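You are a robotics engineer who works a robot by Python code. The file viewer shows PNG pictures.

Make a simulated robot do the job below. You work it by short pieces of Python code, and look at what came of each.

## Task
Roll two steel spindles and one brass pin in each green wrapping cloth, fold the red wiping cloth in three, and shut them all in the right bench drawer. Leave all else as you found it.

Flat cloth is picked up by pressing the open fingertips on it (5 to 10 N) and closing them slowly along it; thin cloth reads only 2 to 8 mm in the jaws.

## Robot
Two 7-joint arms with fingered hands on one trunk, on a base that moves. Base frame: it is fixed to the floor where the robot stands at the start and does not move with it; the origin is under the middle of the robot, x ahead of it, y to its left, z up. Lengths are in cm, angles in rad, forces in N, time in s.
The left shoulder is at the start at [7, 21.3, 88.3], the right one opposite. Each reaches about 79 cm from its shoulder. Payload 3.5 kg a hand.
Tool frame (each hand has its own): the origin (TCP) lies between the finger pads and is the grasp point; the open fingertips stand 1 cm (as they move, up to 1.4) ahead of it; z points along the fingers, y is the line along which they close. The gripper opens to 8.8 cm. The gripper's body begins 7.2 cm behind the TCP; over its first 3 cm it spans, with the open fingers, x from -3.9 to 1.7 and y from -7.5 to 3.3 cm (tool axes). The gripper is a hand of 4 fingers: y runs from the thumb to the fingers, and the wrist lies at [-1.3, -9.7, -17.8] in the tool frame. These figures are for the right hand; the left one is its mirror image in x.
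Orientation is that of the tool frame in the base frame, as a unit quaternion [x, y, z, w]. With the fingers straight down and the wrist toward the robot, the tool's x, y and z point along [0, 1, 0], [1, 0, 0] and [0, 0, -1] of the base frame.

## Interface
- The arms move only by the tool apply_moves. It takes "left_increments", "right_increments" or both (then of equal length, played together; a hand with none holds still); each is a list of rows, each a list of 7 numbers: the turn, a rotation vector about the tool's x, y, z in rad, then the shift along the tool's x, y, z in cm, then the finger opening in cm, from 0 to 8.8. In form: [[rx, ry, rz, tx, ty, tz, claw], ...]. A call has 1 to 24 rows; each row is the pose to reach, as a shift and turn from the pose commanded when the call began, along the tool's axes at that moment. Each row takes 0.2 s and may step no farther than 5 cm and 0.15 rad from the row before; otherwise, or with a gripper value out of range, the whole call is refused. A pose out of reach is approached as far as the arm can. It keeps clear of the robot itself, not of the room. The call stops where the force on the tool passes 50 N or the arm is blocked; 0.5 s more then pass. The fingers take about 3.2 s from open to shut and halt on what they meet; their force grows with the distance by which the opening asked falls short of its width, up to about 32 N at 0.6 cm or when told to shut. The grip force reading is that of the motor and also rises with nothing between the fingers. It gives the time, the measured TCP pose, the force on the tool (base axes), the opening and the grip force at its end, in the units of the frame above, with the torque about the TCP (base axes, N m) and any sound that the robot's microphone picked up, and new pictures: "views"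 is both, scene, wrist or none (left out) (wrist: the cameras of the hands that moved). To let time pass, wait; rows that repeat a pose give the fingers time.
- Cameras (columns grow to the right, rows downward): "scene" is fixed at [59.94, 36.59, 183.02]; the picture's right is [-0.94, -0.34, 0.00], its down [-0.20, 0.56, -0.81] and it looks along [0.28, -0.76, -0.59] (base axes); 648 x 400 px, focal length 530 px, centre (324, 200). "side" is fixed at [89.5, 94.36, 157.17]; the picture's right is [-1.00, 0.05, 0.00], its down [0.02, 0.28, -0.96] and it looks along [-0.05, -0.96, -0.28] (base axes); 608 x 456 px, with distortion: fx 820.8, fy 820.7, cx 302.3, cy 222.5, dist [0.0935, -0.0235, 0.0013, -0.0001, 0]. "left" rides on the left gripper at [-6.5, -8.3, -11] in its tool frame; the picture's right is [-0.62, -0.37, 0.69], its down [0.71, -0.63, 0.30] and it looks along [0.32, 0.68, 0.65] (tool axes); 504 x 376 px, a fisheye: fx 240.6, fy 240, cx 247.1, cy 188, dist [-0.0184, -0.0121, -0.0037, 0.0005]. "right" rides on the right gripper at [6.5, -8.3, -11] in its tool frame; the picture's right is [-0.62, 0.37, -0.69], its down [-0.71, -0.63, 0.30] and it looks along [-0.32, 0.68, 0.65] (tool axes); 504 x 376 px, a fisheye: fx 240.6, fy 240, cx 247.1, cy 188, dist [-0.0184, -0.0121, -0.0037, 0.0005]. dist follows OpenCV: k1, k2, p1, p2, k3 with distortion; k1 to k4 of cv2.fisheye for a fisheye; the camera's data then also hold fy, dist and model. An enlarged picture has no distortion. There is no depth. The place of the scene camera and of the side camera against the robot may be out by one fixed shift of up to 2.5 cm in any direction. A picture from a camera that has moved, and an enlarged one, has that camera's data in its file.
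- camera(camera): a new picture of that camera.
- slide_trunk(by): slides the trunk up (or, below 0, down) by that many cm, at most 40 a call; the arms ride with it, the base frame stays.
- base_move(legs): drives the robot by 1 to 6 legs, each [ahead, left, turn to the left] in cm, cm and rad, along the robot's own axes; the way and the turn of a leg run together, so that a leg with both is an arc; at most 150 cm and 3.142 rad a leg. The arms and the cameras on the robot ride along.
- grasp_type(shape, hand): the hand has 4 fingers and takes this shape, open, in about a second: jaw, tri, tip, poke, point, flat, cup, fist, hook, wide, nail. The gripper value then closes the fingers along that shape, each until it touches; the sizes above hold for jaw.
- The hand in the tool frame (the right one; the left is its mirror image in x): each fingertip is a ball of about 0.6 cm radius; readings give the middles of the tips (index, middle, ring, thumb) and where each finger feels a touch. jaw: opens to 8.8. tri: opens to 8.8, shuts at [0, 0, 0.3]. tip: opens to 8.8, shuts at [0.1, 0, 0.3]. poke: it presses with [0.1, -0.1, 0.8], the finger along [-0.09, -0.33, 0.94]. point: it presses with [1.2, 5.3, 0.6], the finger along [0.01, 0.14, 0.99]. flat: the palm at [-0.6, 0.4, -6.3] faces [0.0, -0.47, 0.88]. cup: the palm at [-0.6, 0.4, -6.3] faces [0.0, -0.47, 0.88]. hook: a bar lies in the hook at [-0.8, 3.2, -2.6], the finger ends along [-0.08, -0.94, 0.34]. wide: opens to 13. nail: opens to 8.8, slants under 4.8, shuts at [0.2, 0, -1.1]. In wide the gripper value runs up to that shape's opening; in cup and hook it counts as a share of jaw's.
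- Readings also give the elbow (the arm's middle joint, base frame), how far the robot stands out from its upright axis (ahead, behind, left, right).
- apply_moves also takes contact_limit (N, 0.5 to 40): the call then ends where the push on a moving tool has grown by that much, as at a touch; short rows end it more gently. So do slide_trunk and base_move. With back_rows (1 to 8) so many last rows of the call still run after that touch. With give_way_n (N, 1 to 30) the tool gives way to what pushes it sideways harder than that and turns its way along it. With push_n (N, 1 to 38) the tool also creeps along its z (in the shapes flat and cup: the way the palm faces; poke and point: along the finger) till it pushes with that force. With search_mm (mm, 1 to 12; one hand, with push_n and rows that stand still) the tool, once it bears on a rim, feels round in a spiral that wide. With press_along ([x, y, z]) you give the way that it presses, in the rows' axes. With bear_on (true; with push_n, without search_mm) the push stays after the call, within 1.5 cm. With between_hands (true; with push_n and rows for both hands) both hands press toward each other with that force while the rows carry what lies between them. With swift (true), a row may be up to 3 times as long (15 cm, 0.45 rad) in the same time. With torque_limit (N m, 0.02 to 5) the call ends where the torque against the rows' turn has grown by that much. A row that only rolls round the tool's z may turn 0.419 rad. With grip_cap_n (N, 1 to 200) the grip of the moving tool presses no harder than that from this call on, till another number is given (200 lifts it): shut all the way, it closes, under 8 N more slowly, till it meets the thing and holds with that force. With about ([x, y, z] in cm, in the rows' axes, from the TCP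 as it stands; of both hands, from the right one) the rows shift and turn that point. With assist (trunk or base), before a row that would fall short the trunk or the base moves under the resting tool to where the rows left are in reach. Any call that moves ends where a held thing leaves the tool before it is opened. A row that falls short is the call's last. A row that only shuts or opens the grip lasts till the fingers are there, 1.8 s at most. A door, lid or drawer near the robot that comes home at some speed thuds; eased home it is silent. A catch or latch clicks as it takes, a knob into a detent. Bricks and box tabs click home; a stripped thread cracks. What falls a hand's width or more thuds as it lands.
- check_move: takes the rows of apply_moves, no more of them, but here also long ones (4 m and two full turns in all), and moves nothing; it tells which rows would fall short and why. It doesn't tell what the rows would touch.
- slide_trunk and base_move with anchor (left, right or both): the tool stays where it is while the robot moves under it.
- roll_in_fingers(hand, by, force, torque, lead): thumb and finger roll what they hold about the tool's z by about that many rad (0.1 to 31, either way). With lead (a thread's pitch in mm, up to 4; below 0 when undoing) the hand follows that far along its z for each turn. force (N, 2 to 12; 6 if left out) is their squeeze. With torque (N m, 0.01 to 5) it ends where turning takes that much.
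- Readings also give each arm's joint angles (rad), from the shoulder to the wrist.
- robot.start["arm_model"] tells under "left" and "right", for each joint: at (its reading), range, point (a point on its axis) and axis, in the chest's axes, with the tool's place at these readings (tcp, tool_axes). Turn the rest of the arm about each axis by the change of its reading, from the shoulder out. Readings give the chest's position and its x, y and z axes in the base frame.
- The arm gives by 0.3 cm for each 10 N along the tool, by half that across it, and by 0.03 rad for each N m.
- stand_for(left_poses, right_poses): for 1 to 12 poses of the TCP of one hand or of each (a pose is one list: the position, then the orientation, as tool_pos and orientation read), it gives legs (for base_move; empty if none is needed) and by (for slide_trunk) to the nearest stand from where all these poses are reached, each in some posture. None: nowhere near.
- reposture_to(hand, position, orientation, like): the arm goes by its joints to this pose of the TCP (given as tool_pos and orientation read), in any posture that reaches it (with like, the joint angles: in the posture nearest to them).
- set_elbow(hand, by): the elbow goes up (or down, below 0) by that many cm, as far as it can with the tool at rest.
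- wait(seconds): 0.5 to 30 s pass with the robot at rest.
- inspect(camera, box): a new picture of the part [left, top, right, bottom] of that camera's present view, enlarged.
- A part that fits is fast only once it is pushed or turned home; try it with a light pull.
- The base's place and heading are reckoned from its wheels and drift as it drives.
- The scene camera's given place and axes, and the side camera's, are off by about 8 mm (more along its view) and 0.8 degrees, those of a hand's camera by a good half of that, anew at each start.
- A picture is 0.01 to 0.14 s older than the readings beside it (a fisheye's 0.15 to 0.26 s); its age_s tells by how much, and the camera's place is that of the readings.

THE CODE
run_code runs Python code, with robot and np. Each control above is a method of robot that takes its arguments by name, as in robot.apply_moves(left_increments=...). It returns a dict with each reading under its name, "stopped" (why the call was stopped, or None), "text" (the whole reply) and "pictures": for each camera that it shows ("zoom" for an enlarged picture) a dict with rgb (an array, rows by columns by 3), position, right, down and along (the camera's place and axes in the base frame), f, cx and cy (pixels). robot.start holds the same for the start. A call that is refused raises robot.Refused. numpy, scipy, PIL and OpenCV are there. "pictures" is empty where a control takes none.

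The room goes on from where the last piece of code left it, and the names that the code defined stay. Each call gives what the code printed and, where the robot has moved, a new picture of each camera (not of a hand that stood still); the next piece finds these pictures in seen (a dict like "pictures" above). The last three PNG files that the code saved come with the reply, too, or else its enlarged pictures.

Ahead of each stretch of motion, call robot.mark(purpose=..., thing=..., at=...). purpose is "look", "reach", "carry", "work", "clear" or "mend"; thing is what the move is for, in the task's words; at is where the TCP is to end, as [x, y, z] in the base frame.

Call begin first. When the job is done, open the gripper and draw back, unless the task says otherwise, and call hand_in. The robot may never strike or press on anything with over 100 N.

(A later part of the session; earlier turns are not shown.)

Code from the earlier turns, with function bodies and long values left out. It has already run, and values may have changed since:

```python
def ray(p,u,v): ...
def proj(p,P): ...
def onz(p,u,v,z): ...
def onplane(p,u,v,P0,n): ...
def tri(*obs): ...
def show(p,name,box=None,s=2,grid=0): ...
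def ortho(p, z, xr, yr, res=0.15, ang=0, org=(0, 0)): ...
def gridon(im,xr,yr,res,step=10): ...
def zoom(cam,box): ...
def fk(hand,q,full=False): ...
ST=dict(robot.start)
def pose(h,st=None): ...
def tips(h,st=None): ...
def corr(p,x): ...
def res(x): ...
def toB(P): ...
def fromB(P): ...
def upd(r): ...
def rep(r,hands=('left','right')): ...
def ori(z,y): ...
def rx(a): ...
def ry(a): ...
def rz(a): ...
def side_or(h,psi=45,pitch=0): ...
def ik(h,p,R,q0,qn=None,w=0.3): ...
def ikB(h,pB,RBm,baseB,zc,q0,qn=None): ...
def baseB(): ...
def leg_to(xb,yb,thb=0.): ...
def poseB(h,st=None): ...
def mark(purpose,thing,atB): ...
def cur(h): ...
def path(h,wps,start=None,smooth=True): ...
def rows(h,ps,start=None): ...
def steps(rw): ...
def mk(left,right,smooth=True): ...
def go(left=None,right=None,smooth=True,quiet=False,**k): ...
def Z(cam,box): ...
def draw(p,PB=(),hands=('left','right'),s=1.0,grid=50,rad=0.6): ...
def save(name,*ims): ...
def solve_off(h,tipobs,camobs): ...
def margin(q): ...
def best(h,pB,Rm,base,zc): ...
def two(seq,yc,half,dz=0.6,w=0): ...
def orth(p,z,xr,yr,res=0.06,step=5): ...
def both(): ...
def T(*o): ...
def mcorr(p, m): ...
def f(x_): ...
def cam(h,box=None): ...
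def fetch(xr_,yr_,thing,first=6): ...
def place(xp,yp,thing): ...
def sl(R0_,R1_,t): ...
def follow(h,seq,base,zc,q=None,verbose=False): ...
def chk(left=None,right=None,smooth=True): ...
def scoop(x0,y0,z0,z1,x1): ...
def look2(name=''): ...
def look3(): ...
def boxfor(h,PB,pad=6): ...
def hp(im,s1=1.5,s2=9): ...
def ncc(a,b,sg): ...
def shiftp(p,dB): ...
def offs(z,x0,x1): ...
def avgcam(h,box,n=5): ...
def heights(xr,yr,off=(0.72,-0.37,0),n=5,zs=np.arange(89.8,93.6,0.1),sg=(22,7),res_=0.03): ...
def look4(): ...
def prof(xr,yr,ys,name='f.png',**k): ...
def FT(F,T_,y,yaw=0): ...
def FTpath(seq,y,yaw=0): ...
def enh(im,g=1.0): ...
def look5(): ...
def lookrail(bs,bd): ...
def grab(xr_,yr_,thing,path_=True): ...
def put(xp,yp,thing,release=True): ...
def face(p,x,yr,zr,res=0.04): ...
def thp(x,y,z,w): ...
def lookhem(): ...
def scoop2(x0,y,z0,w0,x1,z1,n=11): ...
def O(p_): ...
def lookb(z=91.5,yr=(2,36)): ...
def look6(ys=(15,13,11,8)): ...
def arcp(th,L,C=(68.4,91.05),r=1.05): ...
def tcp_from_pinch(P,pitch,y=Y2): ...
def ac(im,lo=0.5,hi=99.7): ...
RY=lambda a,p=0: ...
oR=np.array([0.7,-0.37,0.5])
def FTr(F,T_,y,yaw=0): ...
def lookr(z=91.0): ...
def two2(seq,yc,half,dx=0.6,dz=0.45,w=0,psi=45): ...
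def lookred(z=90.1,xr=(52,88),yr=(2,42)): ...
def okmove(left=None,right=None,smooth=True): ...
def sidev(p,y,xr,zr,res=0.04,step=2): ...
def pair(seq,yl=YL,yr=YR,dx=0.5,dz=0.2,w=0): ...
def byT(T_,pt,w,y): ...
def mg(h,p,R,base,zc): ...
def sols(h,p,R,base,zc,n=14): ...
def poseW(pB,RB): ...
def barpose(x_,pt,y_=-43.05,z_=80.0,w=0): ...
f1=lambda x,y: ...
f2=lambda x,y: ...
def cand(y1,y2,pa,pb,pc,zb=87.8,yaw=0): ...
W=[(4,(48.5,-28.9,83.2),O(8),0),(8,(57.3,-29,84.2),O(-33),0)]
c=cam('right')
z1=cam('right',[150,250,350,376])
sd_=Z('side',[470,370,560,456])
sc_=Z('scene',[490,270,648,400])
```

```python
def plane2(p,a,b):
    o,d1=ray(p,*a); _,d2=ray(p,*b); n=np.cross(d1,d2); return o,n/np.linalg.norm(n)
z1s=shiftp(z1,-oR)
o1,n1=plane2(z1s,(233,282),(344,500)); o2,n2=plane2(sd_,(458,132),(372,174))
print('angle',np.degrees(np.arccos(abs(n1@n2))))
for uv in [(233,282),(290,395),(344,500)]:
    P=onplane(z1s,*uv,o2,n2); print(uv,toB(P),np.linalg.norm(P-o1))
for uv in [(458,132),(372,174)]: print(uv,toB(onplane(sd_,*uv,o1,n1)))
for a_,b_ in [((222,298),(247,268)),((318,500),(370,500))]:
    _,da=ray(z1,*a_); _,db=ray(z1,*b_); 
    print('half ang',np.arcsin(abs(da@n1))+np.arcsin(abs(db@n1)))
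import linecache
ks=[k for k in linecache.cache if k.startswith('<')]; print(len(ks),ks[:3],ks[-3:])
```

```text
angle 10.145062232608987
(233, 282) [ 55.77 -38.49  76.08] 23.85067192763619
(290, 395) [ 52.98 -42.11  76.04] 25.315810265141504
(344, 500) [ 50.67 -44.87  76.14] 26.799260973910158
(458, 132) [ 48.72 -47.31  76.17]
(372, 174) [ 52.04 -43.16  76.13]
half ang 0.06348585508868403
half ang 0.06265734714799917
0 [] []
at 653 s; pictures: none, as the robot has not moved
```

```python
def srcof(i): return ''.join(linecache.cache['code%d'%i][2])
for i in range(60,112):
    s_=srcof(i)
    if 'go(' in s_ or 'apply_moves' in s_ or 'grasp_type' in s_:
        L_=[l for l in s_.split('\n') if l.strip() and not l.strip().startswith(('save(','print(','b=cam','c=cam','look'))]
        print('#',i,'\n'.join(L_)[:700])
```

```text
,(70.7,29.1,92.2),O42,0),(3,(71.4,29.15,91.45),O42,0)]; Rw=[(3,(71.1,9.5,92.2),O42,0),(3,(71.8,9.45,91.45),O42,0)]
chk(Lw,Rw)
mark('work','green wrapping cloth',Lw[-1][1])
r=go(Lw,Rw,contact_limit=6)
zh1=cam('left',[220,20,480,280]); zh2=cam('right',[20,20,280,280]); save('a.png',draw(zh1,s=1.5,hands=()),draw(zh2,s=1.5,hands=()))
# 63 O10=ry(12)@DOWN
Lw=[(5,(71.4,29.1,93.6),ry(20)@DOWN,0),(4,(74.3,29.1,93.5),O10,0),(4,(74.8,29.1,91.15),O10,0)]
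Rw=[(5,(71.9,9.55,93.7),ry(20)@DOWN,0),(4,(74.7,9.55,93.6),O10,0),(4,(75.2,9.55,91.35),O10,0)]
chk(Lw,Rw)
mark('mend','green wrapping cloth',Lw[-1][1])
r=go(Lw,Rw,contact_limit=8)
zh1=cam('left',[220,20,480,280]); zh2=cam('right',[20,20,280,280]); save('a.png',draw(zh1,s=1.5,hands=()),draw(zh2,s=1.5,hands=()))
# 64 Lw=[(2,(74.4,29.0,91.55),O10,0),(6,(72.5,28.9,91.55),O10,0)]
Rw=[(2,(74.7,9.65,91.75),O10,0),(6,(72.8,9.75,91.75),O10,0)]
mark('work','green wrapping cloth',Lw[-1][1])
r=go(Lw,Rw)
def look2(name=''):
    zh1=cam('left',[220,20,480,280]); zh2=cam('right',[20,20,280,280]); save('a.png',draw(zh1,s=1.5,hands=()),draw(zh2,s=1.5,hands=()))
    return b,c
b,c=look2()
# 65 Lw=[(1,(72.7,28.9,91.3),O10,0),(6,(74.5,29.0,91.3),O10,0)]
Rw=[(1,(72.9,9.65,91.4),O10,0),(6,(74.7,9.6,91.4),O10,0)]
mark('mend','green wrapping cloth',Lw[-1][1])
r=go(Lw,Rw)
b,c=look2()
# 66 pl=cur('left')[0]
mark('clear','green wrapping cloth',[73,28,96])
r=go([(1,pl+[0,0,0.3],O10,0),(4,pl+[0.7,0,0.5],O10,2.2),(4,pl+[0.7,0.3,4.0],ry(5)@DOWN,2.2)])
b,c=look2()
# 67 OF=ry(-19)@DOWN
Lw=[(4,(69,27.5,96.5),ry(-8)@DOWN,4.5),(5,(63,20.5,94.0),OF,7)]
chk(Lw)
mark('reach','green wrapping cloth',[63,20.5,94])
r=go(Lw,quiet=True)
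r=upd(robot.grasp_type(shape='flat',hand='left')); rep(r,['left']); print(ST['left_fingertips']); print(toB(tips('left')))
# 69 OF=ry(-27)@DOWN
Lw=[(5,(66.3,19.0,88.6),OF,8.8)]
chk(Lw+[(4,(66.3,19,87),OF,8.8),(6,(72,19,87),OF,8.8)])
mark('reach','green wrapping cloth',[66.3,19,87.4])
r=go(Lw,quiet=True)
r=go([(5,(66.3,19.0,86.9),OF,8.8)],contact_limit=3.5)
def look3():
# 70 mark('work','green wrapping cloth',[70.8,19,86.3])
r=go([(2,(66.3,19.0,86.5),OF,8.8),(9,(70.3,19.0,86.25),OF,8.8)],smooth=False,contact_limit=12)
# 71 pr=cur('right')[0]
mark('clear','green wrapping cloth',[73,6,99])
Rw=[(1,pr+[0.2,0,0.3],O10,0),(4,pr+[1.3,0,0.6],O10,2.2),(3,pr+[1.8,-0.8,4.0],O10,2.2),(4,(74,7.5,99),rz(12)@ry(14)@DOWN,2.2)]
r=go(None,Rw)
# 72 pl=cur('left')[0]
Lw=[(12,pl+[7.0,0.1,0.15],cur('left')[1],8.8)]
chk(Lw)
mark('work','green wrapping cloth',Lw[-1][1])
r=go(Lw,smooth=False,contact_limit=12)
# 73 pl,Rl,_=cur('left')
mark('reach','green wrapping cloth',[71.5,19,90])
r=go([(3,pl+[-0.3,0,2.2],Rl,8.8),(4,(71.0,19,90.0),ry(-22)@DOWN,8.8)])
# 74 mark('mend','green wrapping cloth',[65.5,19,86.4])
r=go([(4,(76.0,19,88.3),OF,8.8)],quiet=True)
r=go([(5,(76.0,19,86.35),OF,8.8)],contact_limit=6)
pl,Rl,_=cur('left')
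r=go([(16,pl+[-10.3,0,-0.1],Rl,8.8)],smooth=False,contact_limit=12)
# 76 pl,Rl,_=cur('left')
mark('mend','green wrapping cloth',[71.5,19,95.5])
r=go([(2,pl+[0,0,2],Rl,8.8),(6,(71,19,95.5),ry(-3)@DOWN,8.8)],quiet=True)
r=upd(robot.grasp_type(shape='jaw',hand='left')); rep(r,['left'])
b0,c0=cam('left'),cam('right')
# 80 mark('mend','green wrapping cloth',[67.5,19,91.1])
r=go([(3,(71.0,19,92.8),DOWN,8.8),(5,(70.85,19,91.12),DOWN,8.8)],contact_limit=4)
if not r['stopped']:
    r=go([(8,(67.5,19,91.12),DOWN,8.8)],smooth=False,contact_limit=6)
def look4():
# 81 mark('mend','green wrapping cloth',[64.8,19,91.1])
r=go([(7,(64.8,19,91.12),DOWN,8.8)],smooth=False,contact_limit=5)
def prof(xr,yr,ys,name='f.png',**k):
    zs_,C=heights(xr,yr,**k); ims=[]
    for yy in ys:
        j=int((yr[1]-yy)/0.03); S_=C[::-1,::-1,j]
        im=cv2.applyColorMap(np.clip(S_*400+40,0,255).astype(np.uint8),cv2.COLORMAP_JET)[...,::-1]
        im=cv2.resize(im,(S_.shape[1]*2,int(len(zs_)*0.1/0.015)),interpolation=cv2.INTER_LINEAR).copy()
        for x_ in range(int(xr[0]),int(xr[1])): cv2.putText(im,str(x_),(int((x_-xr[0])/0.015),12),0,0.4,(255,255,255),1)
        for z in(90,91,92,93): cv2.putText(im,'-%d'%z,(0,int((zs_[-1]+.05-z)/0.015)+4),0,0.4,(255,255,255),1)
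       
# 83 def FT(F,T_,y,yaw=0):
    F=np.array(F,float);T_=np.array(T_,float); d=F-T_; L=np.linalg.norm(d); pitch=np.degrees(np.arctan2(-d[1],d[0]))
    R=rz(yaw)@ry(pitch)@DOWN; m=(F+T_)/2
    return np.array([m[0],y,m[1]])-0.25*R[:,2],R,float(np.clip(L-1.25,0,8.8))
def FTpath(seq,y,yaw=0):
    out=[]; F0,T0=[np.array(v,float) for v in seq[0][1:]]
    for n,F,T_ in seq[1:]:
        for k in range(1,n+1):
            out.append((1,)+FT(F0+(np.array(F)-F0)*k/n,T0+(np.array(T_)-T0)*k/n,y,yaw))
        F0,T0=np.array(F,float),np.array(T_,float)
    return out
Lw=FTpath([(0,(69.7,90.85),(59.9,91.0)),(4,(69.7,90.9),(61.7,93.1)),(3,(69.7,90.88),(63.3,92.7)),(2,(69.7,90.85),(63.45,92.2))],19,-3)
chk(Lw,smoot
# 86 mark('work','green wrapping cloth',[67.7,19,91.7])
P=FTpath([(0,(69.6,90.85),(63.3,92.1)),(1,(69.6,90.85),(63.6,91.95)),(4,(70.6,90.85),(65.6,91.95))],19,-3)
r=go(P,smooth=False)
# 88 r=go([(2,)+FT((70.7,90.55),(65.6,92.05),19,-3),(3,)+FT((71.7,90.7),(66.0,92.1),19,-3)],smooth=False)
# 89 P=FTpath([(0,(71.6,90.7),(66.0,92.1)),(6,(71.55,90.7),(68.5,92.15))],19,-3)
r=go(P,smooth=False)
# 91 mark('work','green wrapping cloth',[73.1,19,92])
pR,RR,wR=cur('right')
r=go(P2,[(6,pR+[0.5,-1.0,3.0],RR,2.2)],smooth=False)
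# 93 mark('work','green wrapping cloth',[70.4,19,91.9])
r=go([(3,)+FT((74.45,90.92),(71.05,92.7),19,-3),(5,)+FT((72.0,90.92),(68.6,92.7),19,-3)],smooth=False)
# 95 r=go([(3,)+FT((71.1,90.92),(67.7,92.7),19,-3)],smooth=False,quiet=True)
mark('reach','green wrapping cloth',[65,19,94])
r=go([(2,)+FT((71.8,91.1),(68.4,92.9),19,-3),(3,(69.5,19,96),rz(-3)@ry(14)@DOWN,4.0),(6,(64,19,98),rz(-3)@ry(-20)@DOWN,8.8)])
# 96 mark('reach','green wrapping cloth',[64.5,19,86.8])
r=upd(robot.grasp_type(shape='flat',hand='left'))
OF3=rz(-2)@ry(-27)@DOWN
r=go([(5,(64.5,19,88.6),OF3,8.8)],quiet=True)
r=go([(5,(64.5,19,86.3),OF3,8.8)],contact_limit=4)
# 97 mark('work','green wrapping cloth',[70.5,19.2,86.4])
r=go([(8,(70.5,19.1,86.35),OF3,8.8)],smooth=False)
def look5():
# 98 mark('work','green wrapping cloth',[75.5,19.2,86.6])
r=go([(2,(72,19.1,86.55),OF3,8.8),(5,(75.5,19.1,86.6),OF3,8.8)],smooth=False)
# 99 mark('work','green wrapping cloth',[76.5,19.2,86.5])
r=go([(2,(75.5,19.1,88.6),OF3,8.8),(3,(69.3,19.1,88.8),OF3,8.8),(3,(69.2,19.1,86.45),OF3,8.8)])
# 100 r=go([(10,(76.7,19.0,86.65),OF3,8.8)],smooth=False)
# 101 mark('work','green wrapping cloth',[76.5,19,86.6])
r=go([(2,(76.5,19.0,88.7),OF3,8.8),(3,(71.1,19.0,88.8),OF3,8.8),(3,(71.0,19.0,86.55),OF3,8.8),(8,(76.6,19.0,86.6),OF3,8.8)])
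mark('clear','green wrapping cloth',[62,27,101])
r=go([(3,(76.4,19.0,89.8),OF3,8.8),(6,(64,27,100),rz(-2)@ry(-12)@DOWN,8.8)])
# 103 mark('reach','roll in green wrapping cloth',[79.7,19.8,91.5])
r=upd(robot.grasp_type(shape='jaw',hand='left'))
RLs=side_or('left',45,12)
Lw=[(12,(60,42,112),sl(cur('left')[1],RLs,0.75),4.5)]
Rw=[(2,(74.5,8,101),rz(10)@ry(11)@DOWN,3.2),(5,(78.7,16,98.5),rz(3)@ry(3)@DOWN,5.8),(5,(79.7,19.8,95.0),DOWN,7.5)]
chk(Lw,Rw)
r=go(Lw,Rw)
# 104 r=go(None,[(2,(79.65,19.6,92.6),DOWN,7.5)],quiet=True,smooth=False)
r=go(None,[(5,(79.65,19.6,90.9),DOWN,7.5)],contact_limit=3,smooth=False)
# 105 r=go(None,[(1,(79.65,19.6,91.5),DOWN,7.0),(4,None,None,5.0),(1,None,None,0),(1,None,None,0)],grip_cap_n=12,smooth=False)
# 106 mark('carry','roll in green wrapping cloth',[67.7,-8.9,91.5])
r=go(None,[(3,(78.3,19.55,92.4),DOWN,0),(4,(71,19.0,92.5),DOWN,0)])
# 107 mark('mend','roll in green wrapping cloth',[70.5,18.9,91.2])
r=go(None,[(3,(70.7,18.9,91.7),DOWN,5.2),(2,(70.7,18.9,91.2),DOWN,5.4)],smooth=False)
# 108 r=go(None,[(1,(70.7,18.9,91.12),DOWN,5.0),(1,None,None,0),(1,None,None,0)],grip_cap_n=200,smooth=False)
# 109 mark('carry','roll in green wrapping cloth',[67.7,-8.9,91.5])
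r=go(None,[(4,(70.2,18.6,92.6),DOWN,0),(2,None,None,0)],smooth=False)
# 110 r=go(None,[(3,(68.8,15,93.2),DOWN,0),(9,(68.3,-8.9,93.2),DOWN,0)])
at 653 s; pictures: none, as the robot has not moved
```

```python
print(toB(np.array(ST['right_torque'])),toB(np.array(ST['right_wrist_force'])),ST['right_fingertips'],ST['right_touch'])
zz=cam('right',[120,50,300,200]); z3=cam('right',[150,200,330,376]); z4=cam('left',[440,170,504,280])
save('d.png',ac(draw(zz,s=1.3,hands=())),ac(draw(z3,s=1.3,hands=('right',))))
save('e.png',ac(draw(Z('side',[485,380,545,456]),s=1.6,hands=())))
W=[(3,(56.5,-30,88),O(-30),0),(10,(56.0,-65,88),O(-30),0),(3,(57,-66,84),O(-32),0),(8,(47,-59,76),O(15),0)]
chk(None,W)
```

```text
[ 0.13 -0.14  0.14] [-0.46 -1.28 -5.  ] [[0.57, 0.09, 0.4], [-0.89, -0.47, 0.29], [-2.32, 0.11, -0.06], [0.37, -1.17, 0.16]] [[0.65, -0.09, 0.82], None, None, [-0.02, -1.06, -1.78]]
{'right_increments': (24, (4.94, 0.103))} ['every row is in reach']
at 653 s; pictures: scene, side, d.png, e.png
```

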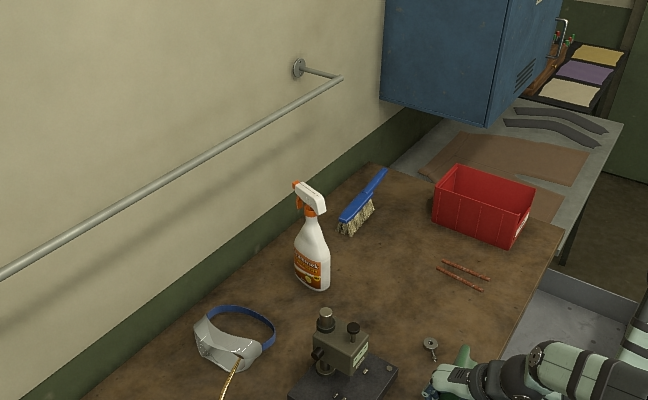

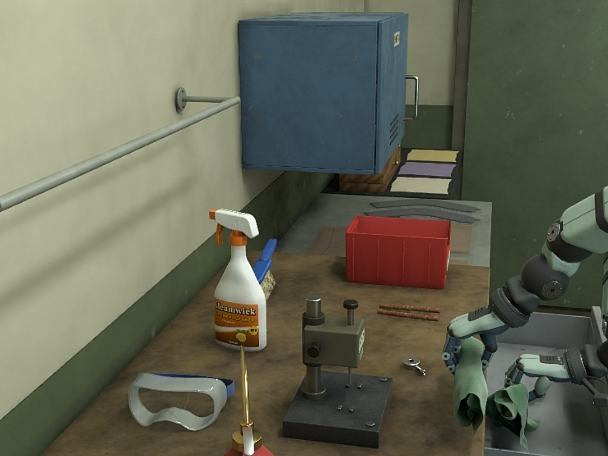

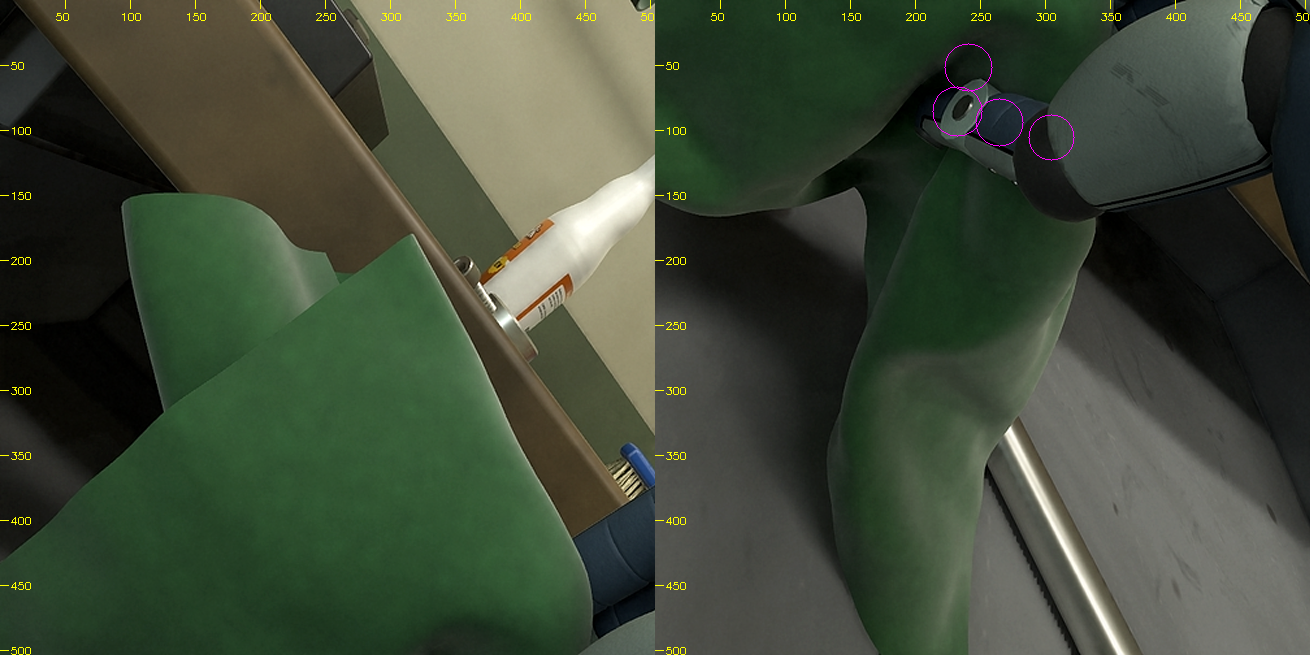

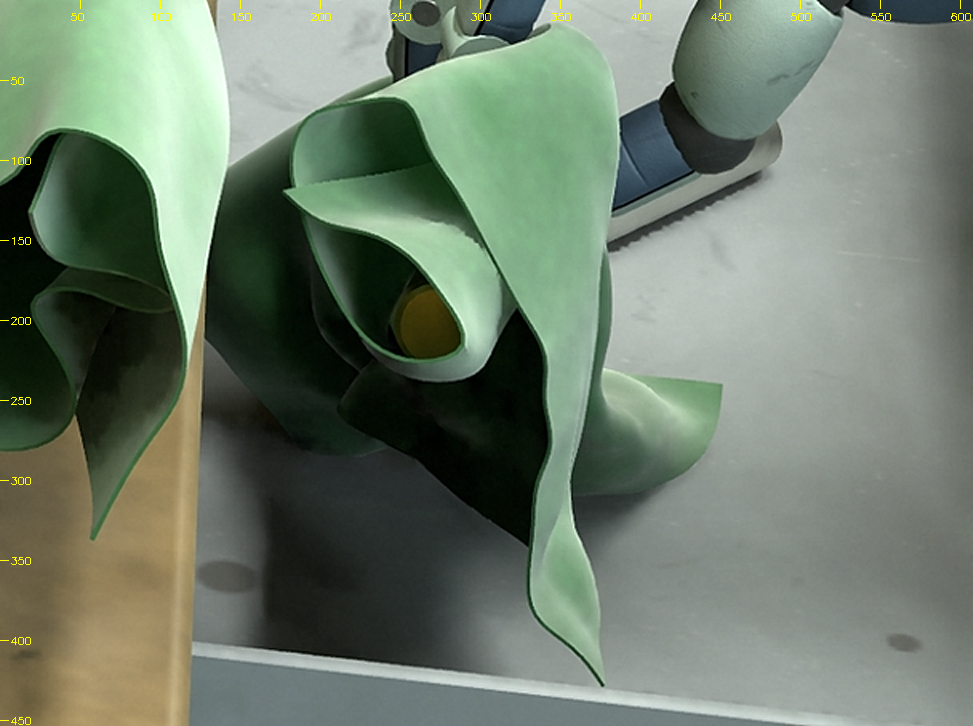

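```python
mark('mend','green wrapping cloth roll (second)',(57.2,-63,85))
W=[(4,(56.0,-30.5,87.6),O(-32),0),(14,(55.8,-59,87.6),O(-32),0),(6,(57.2,-63,85),O(-32),0)]
if okmove(None,W):
    r=go(None,W)
c=cam('right'); sd_=Z('side',[470,300,608,440]); sc_=Z('scene',[500,250,648,380])
save('d.png',ac(draw(c,s=1.6,hands=())),ac(draw(sd_,s=1.2,hands=())))
save('e.png',ac(draw(sc_,s=1.3,hands=())))
print(toB(np.array(ST['right_torque'])))
```

```text
t 658.5 stopped: None
right B [ 57.33 -63.1   84.69] z [ 0.52  0.   -0.85] y [0.85 0.   0.52] F [ 0.12 -1.11 -5.5 ] w 0.0 gf 31.3 q [ 1.37 -0.2  -0.72  1.62  0.17  1.37  0.9 ]
left_touch [[-0.65, 0.88, -1.34], None, None, [-0.24, -2.43, -1.6]]
right_touch [[0.77, 0.04, 0.83], None, None, None]
['left_touch: [[-0.65, 0.88, -1.34], -, -, [-0.24, -2.43, -1.6]]', 'right_touch: [[0.77, 0.04, 0.83], -, -, -]']
[ 0.15 -0.15  0.14]
at 659 s; pictures: scene, right, side, d.png, e.png
```

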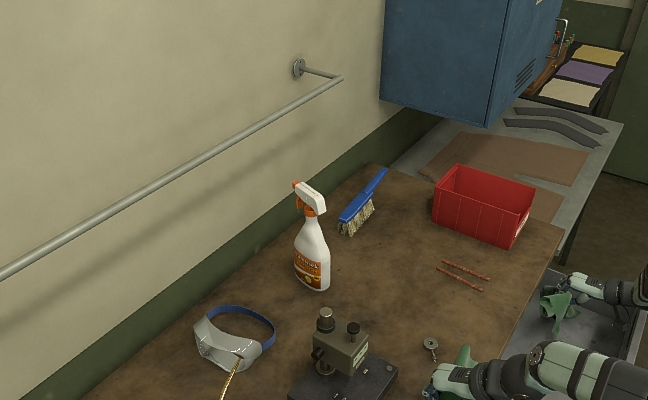

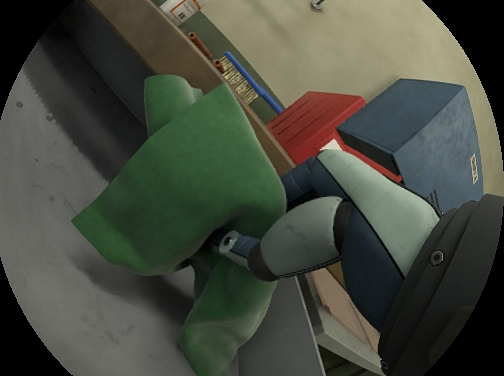

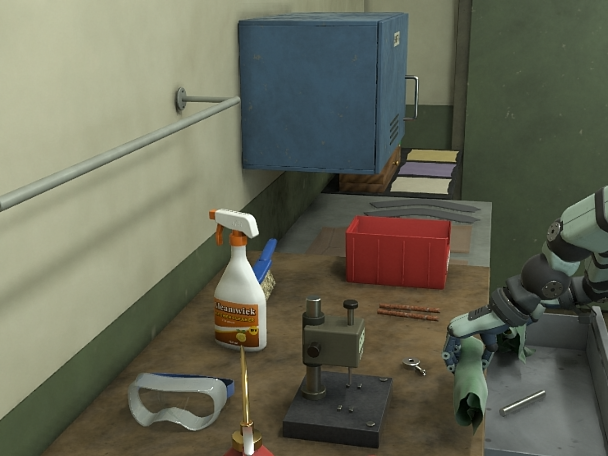

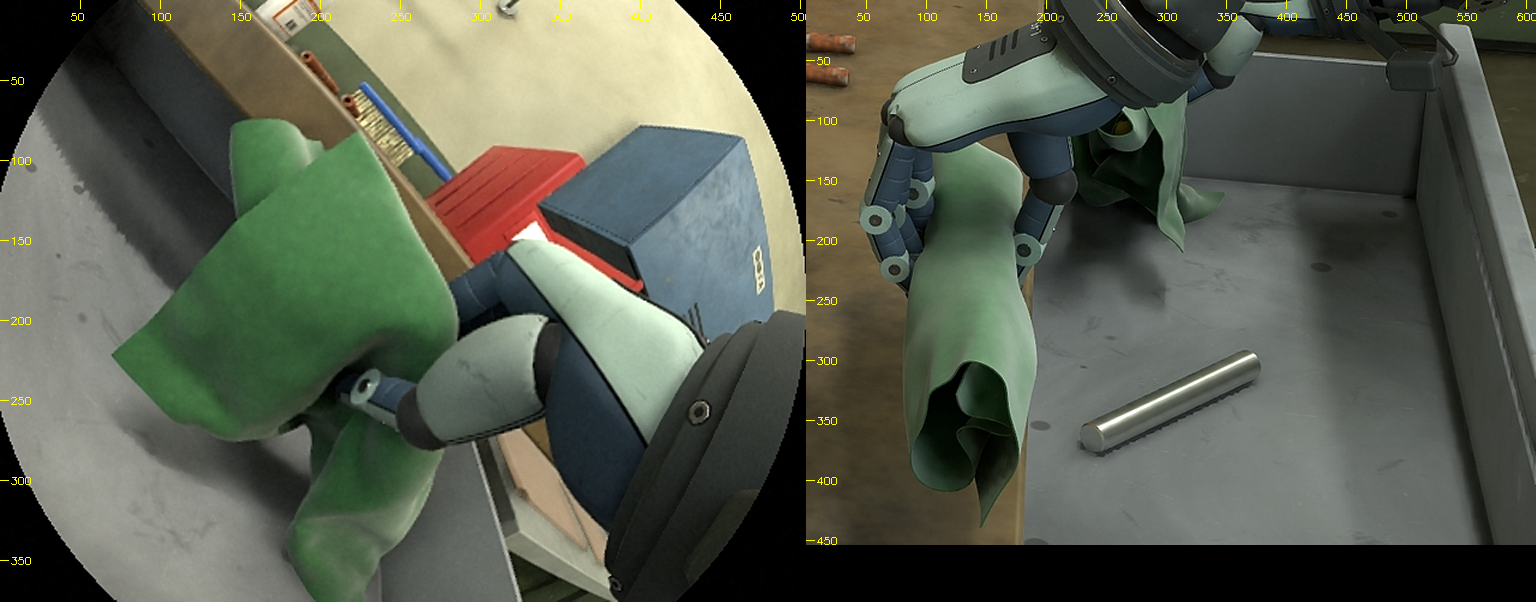

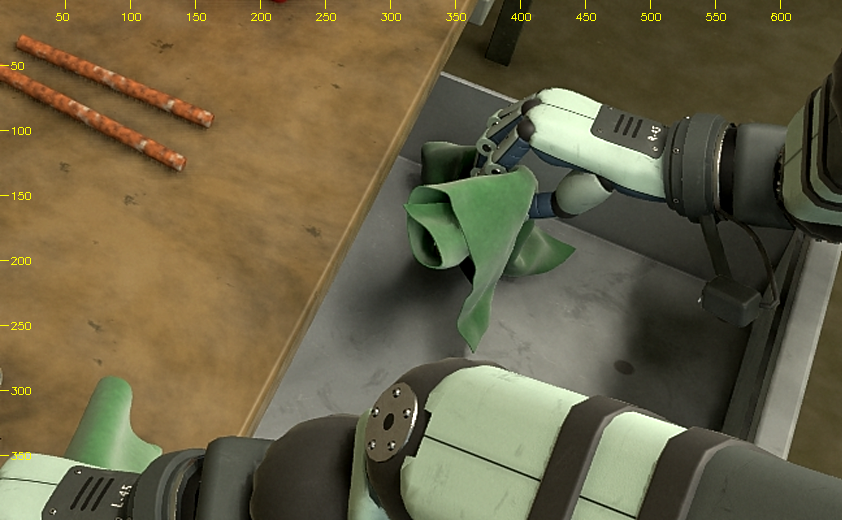

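```python
cs=shiftp(c,-oR)
print('left corner',T((cs,70,222),(sc_,363,270),(sd_,314,209)))
print('right corner',T((sc_,442,190),(sd_,348,161)))
print('inner corner',T((cs,201,88),(sc_,311,157)))
print('TCP',cur('right')[0]-oR)
for z_ in (75.1,75.6): print([toB(onz(sd_,*uv,z_)) for uv in [(238,365),(367,303)]])
print('right end',toB(onplane(sc_,325,112,fromB([60,0,0]),fromB([1,0,0]))),toB(onz(sc_,325,112,79)))
print('wall',toB(onz(sc_,306,120,74.5)),toB(onz(sc_,540,212,74.5)))
```

```text
left corner (array([ 52.52, -55.09,  79.15]), [0.09, 0.22, 0.17])
right corner (array([ 49.61, -73.5 ,  74.44]), [0.09, 0.09])
inner corner (array([ 58.88, -54.82,  88.26]), [0.45, 0.45])
TCP [ 56.63 -62.73  84.19]
[array([ 57.  , -39.83,  75.1 ]), array([ 48.97, -49.99,  75.1 ])]
[array([ 57.02, -38.91,  75.6 ]), array([ 49.04, -49.  ,  75.6 ])]
right end [ 60.   -64.6   85.35] [ 60.75 -71.94  79.  ]
wall [ 62.39 -75.03  74.5 ] [ 41.99 -75.86  74.5 ]
at 659 s; pictures: none, as the robot has not moved
```

```python
def camclear(p,R,xf=39.3,zt=86.3):
    out=9e9
    for q in [(6.5,-11.7,-12.0),(6.5,-9.2,-10.3),(6.5,-11.0,-14.4),(6.5,-10.5,-11.1)]:
        P=np.array(p)+R@np.array(q); dx=P[0]-xf; dz=P[2]-zt
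        d=np.hypot(max(dx,0),max(dz,0)) if (dx>0 or dz>0) else max(dx,dz)
        out=min(out,d)
    return round(float(out),1)
print('cable',T((sc_,598,232),(sd_,540,45)),'box',T((sc_,570,245),(sd_,525,72)), cur('right')[0]-oR)
W=[(4,(57.2,-63,81.2),O(-28),0),(4,(54.7,-62,79.0),O(-15),0),(4,(51.5,-61,77.8),O(-1),0),(4,(48,-60,77.3),O(12),0),(2,(46.5,-59.5,77.2),O(18),0)]
print([camclear(p,R) for p,R,w in path('right',W)]); print(okmove(None,W))
```

```text
cable (array([ 39.05, -57.42,  91.03]), [0.05, 0.05]) box (array([ 40.12, -56.6 ,  89.43]), [0.17, 0.17]) [ 56.63 -62.73  84.19]
[2.5, 2.2, 2.0, 1.9, 2.0, 1.8, 1.6, 1.6, 1.9, 2.3, 2.6, 2.8, 3.1, 3.2, 3.3, 3.5, 3.7, 3.9]
True
at 659 s; pictures: scene, side
```

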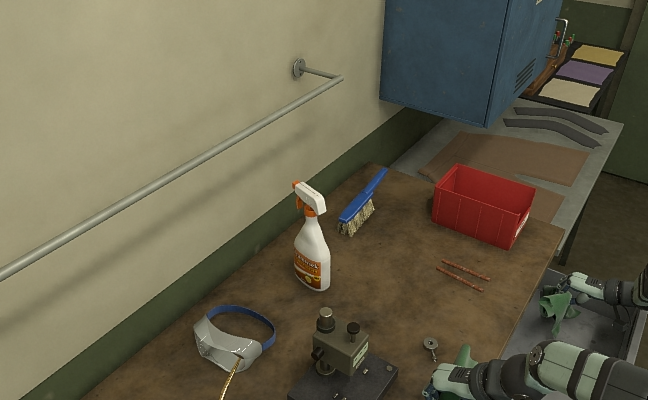

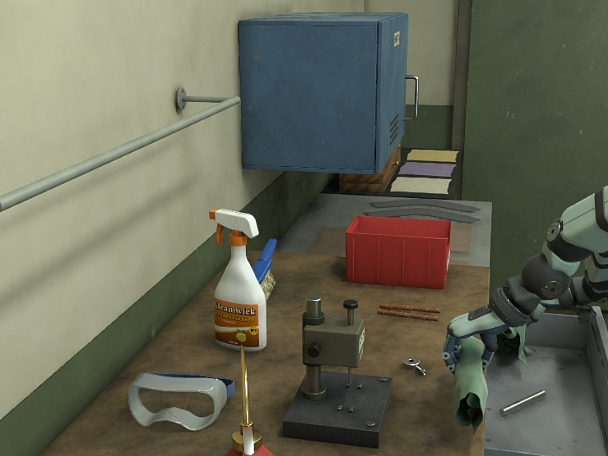

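```python
mark('mend','green wrapping cloth roll (second)',(52.5,-61.3,78))
W=[(4,(57.2,-63,81.2),O(-28),0),(4,(54.7,-62,79.0),O(-15),0),(3,(52.5,-61.3,78.0),O(-5),0)]
r=go(None,W)
def lookd(sb=[470,300,608,440],cb=[500,250,648,380]):
    global c,sd_,sc_
    c=cam('right'); sd_=Z('side',sb); sc_=Z('scene',cb)
    save('d.png',ac(draw(c,s=1.6,hands=())),ac(draw(sd_,s=1.2,hands=())))
    save('e.png',ac(draw(sc_,s=1.3,hands=())))
lookd()
```

```text
t 662.4 stopped: None
right B [ 52.55 -61.17  78.18] z [ 0.09 -0.   -1.  ] y [1.   0.   0.09] F [ 0.21 -1.08 -3.4 ] w 0.0 gf 32.1 q [ 1.45 -0.12 -0.73  1.58 -0.59  0.87  0.18]
left_touch [[-0.68, 0.93, -1.48], None, None, [-0.19, -2.48, -1.65]]
right_touch [[0.58, -0.02, 0.83], None, None, None]
['left_touch: [[-0.68, 0.93, -1.48], -, -, [-0.19, -2.48, -1.65]]', 'right_touch: [[0.58, -0.02, 0.83], -, -, -]']
at 663 s; pictures: scene, right, side, d.png, e.png
```

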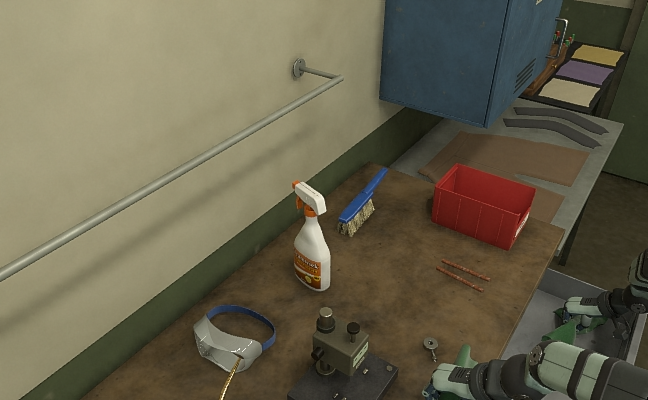

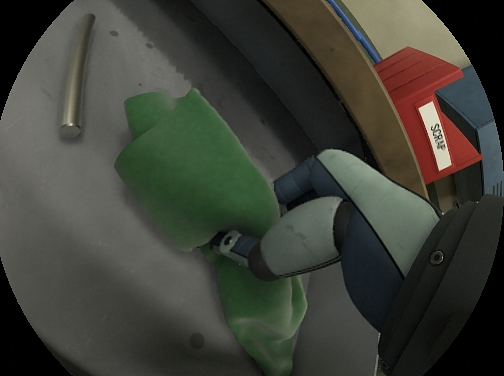

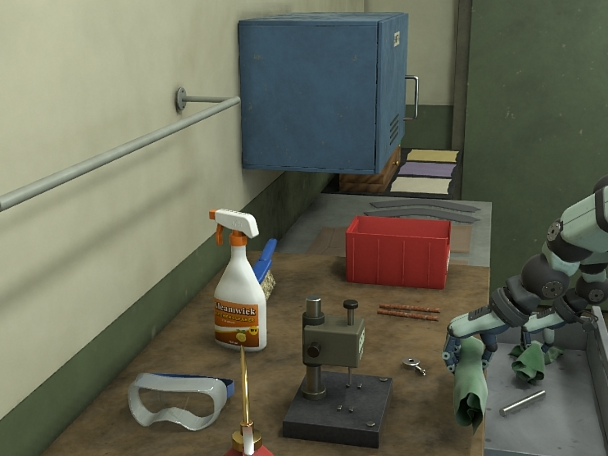

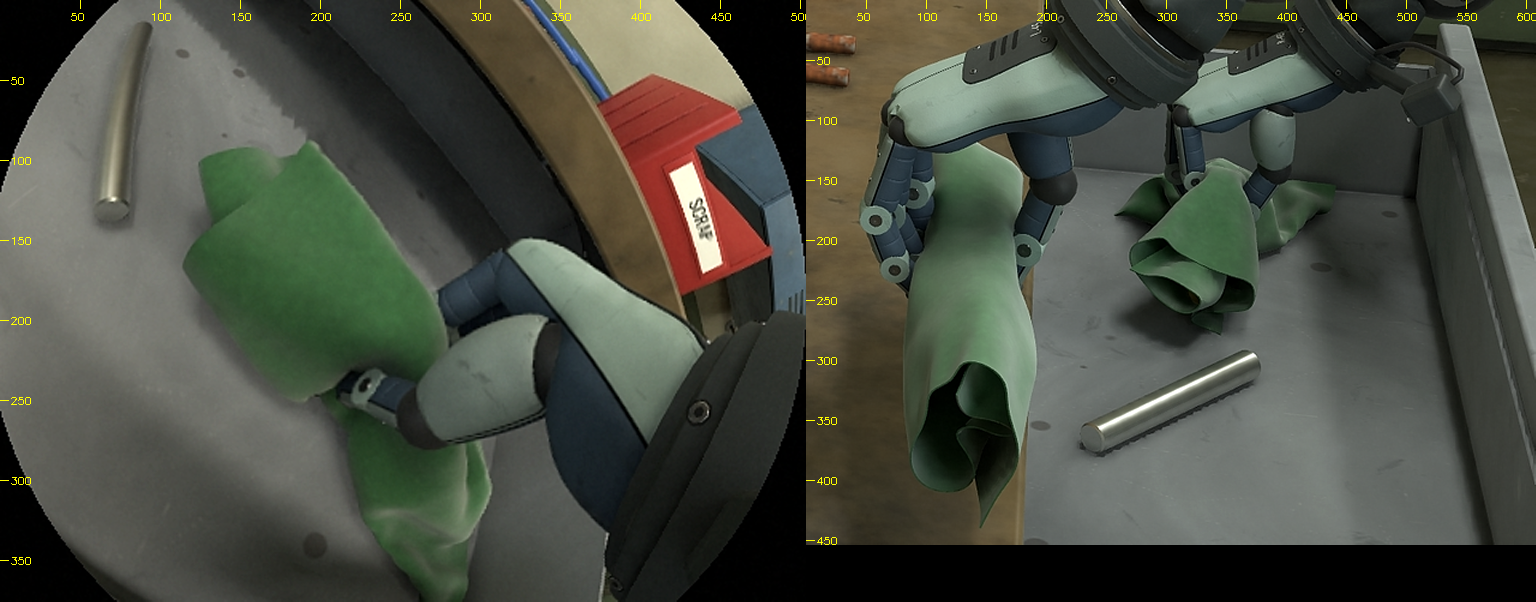

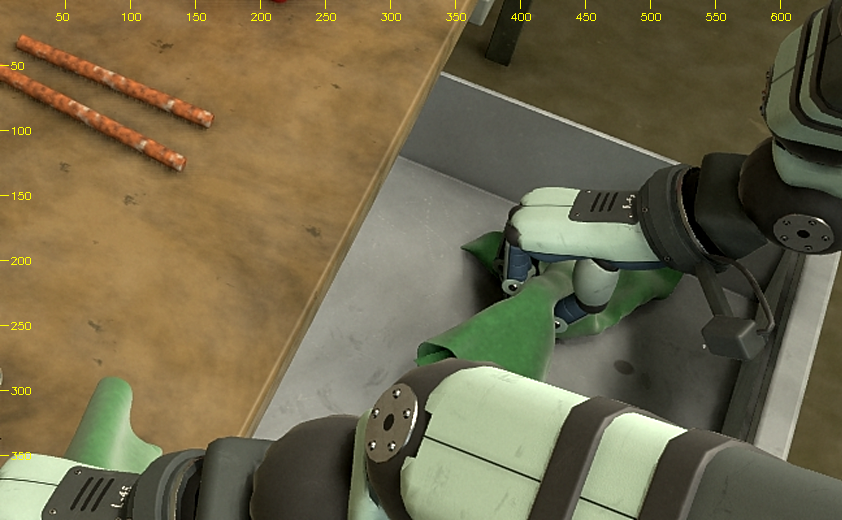

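```python
z3=cam('right',[170,230,340,376]); s1=Z('side',[500,325,580,395]); s2=Z('scene',[565,290,635,345])
save('d.png',ac(draw(z3,s=1.6,hands=())))
save('e.png',ac(draw(s1,s=1.6,hands=())))
save('f.png',ac(draw(s2,s=1.5,hands=())))
```

```text
at 663 s; pictures: d.png, e.png, f.png
```

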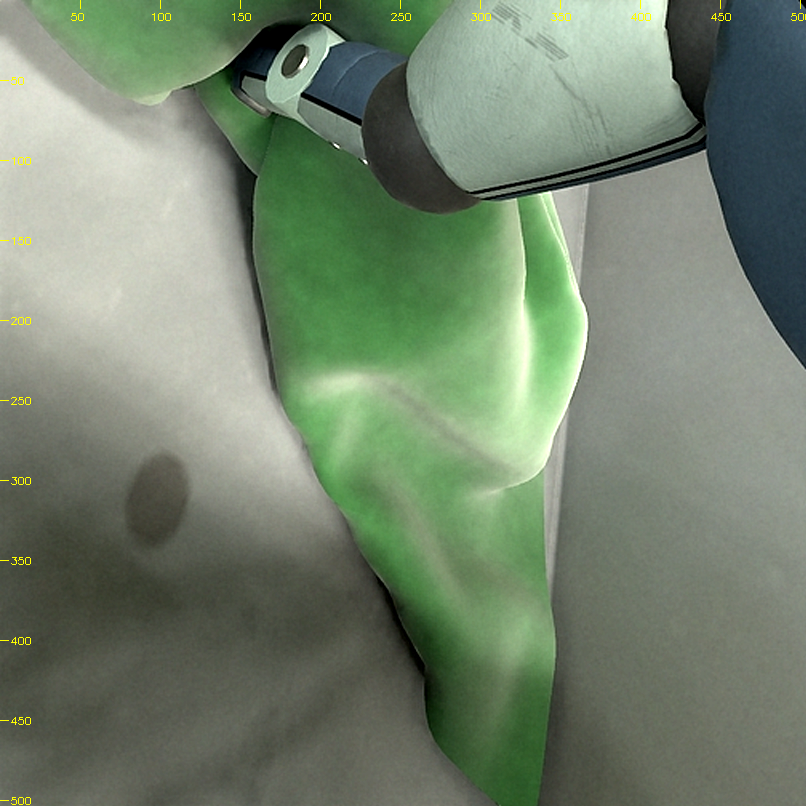

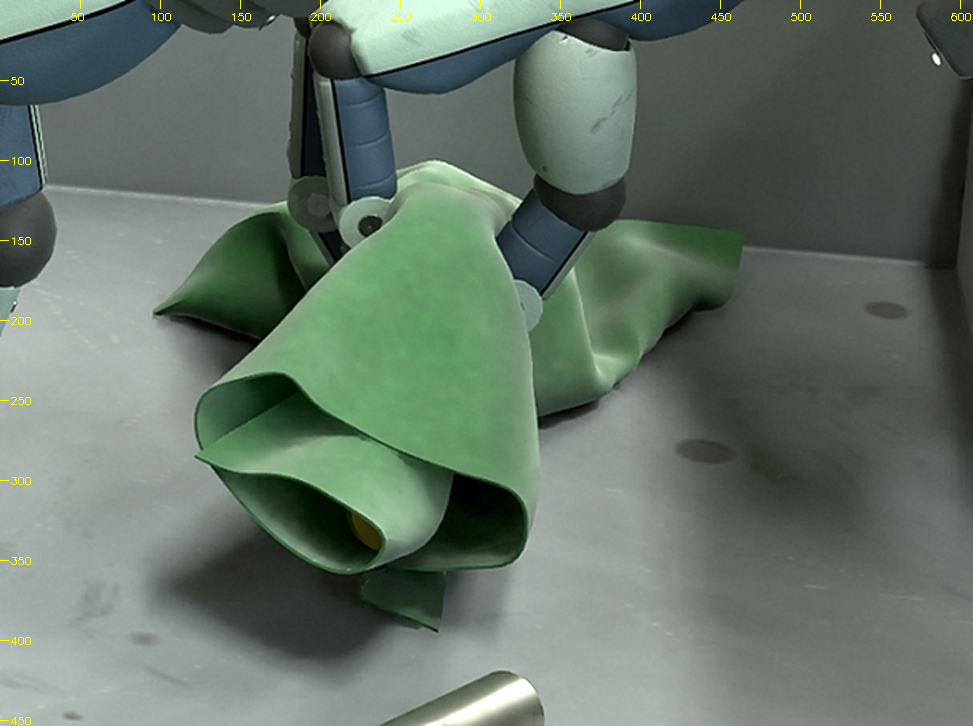

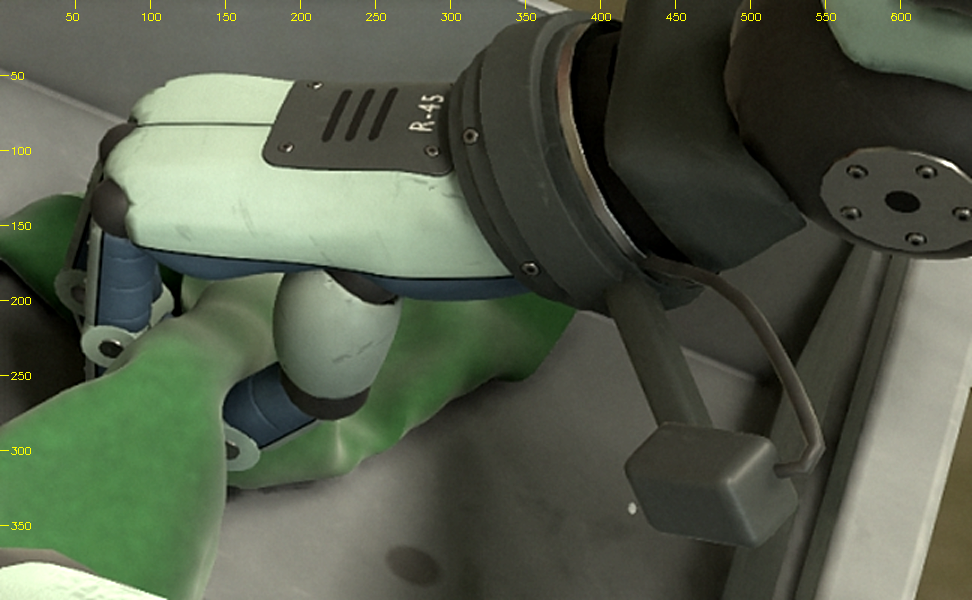

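```python
mark('mend','green wrapping cloth roll (second)',(47,-59.3,76))
W=[(4,(49.6,-60.2,77.8),O(6),0),(4,(47.2,-59.3,77.3),O(16),0)]
W2=[(4,(46.9,-59.2,75.6),O(19),0)]
print([camclear(p,R) for p,R,w in path('right',W+W2)])
r=go(None,W)
r=go(None,W2,smooth=False,contact_limit=5)
lookd([490,320,608,440],[540,280,648,370])
```

```text
[2.8, 3.1, 3.4, 3.5, 3.6, 3.6, 3.7, 3.9, 3.8, 3.6, 3.3, 3.0]
t 664.5 stopped: None
right B [ 47.27 -59.34  77.31] z [-0.28  0.   -0.96] y [ 0.96 -0.   -0.28] F [ 0.03 -0.82 -3.5 ] w 0.0 gf 32.1 q [ 1.49 -0.19 -0.78  1.6  -0.7   0.46  0.2 ]
left_touch [[-0.65, 0.9, -1.36], None, None, [-0.21, -2.33, -1.6]]
right_touch [[0.58, -0.02, 0.83], None, None, None]
['left_touch: [[-0.65, 0.9, -1.36], -, -, [-0.21, -2.33, -1.6]]', 'right_touch: [[0.58, -0.02, 0.83], -, -, -]']
t 665.7 stopped: stopped in row 2 (right hand): the force on the tool changed by as much as was asked; the commanded pose now lies on the row's line, as far along as the tool got
right B [ 47.28 -59.3   77.33] z [-0.29  0.   -0.96] y [ 0.96 -0.   -0.29] F [-0.15 -0.56 -3.3 ] w 0.0 gf 32.0 q [ 1.49 -0.2  -0.78  1.6  -0.7   0.45  0.2 ]
left_touch [[-0.75, 0.89, -1.44], None, None, [-0.18, -2.38, -1.62]]
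right_touch [[0.53, -0.12, 0.72], None, None, None]
['left_touch: [[-0.75, 0.89, -1.44], -, -, [-0.18, -2.38, -1.62]]', 'right_touch: [[0.53, -0.12, 0.72], -, -, -]']
at 666 s; pictures: scene, right, side, d.png, e.png
```

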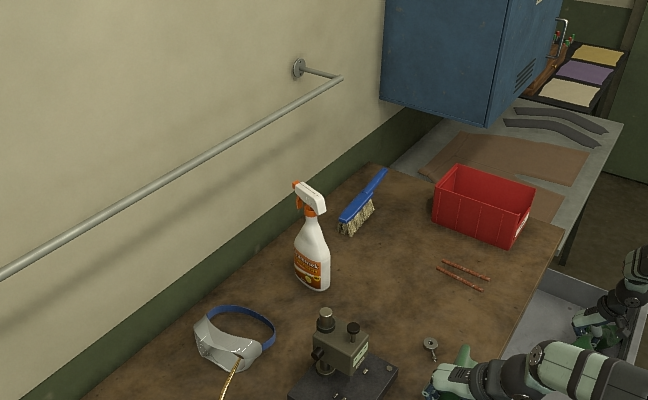

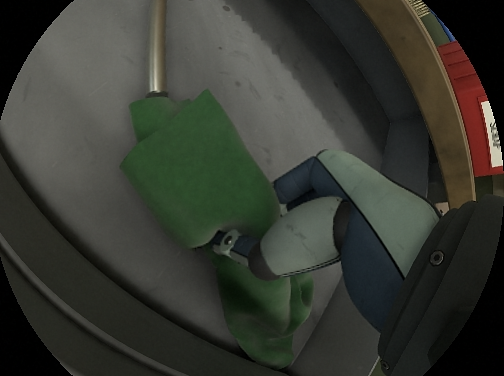

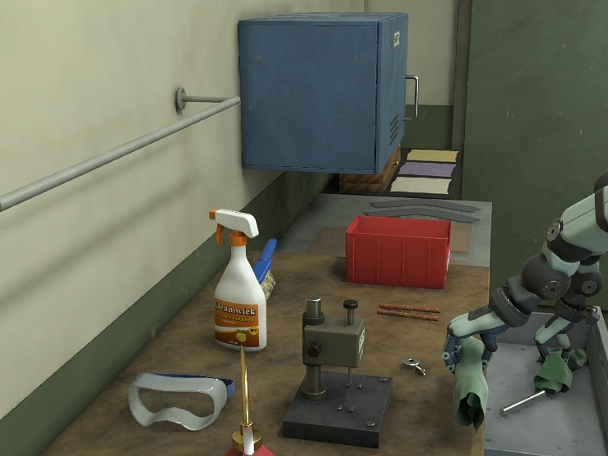

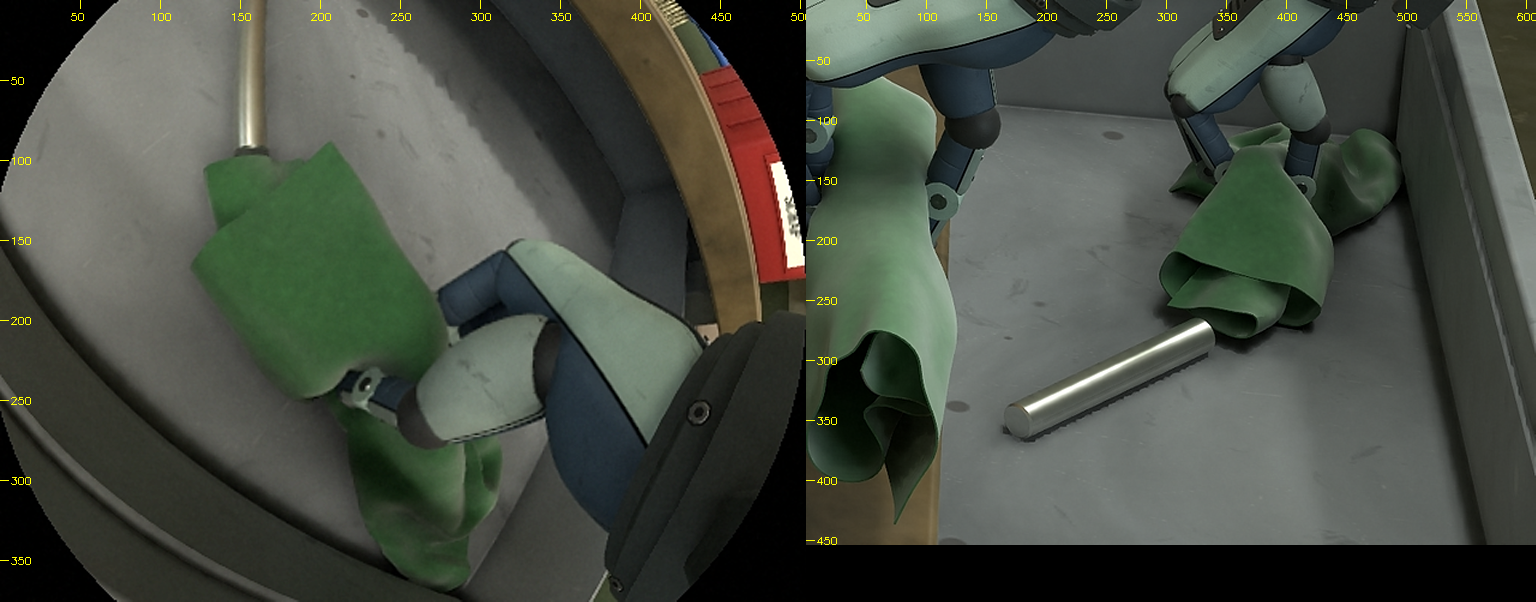

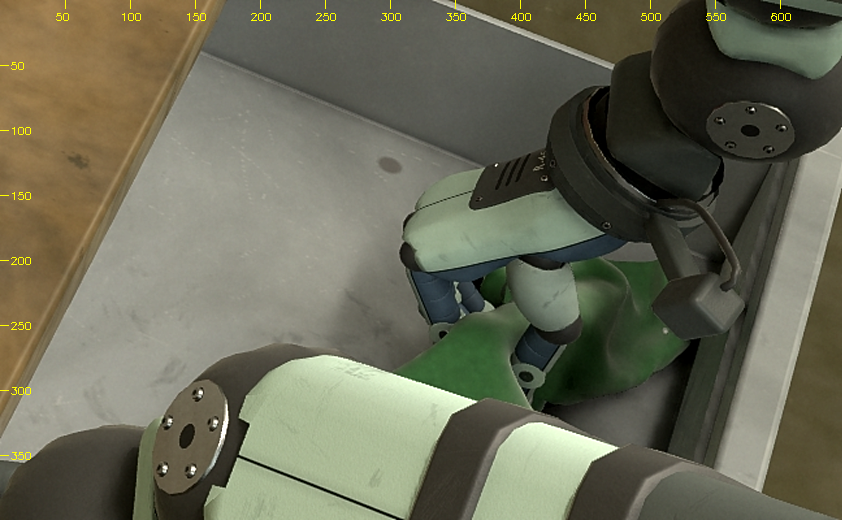

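```python
p0,R0,_=cur('right')
mark('clear','green wrapping cloth roll (second)',(49,-56,85))
W=[(1,p0+[0.05*k,0,0.03*k],O(17),0.6*k) for k in range(1,10)]+[(2,p0+[0.6,0,1.2],O(17),5.6),(4,p0+[1.5,0.5,6.5],O(15),5.6)]
r=go(None,W,smooth=False)
lookd([490,320,608,440],[540,280,648,370])
save('f.png',orth(c,76.3,(37,60),(-78,-40),0.045,2))
```

```text
t 671.8 stopped: None
right B [ 48.72 -58.86  83.72] z [-0.26  0.01 -0.97] y [ 0.97  0.   -0.26] F [-0.23 -1.   -1.  ] w 5.54 gf 0.0 q [ 1.69 -0.21 -0.78  1.75 -0.76  0.39  0.1 ]
left_touch [[-0.76, 0.85, -1.34], None, None, [-0.15, -2.39, -1.61]]
['left_touch: [[-0.76, 0.85, -1.34], -, -, [-0.15, -2.39, -1.61]]']
at 672 s; pictures: scene, right, side, d.png, e.png, f.png
```

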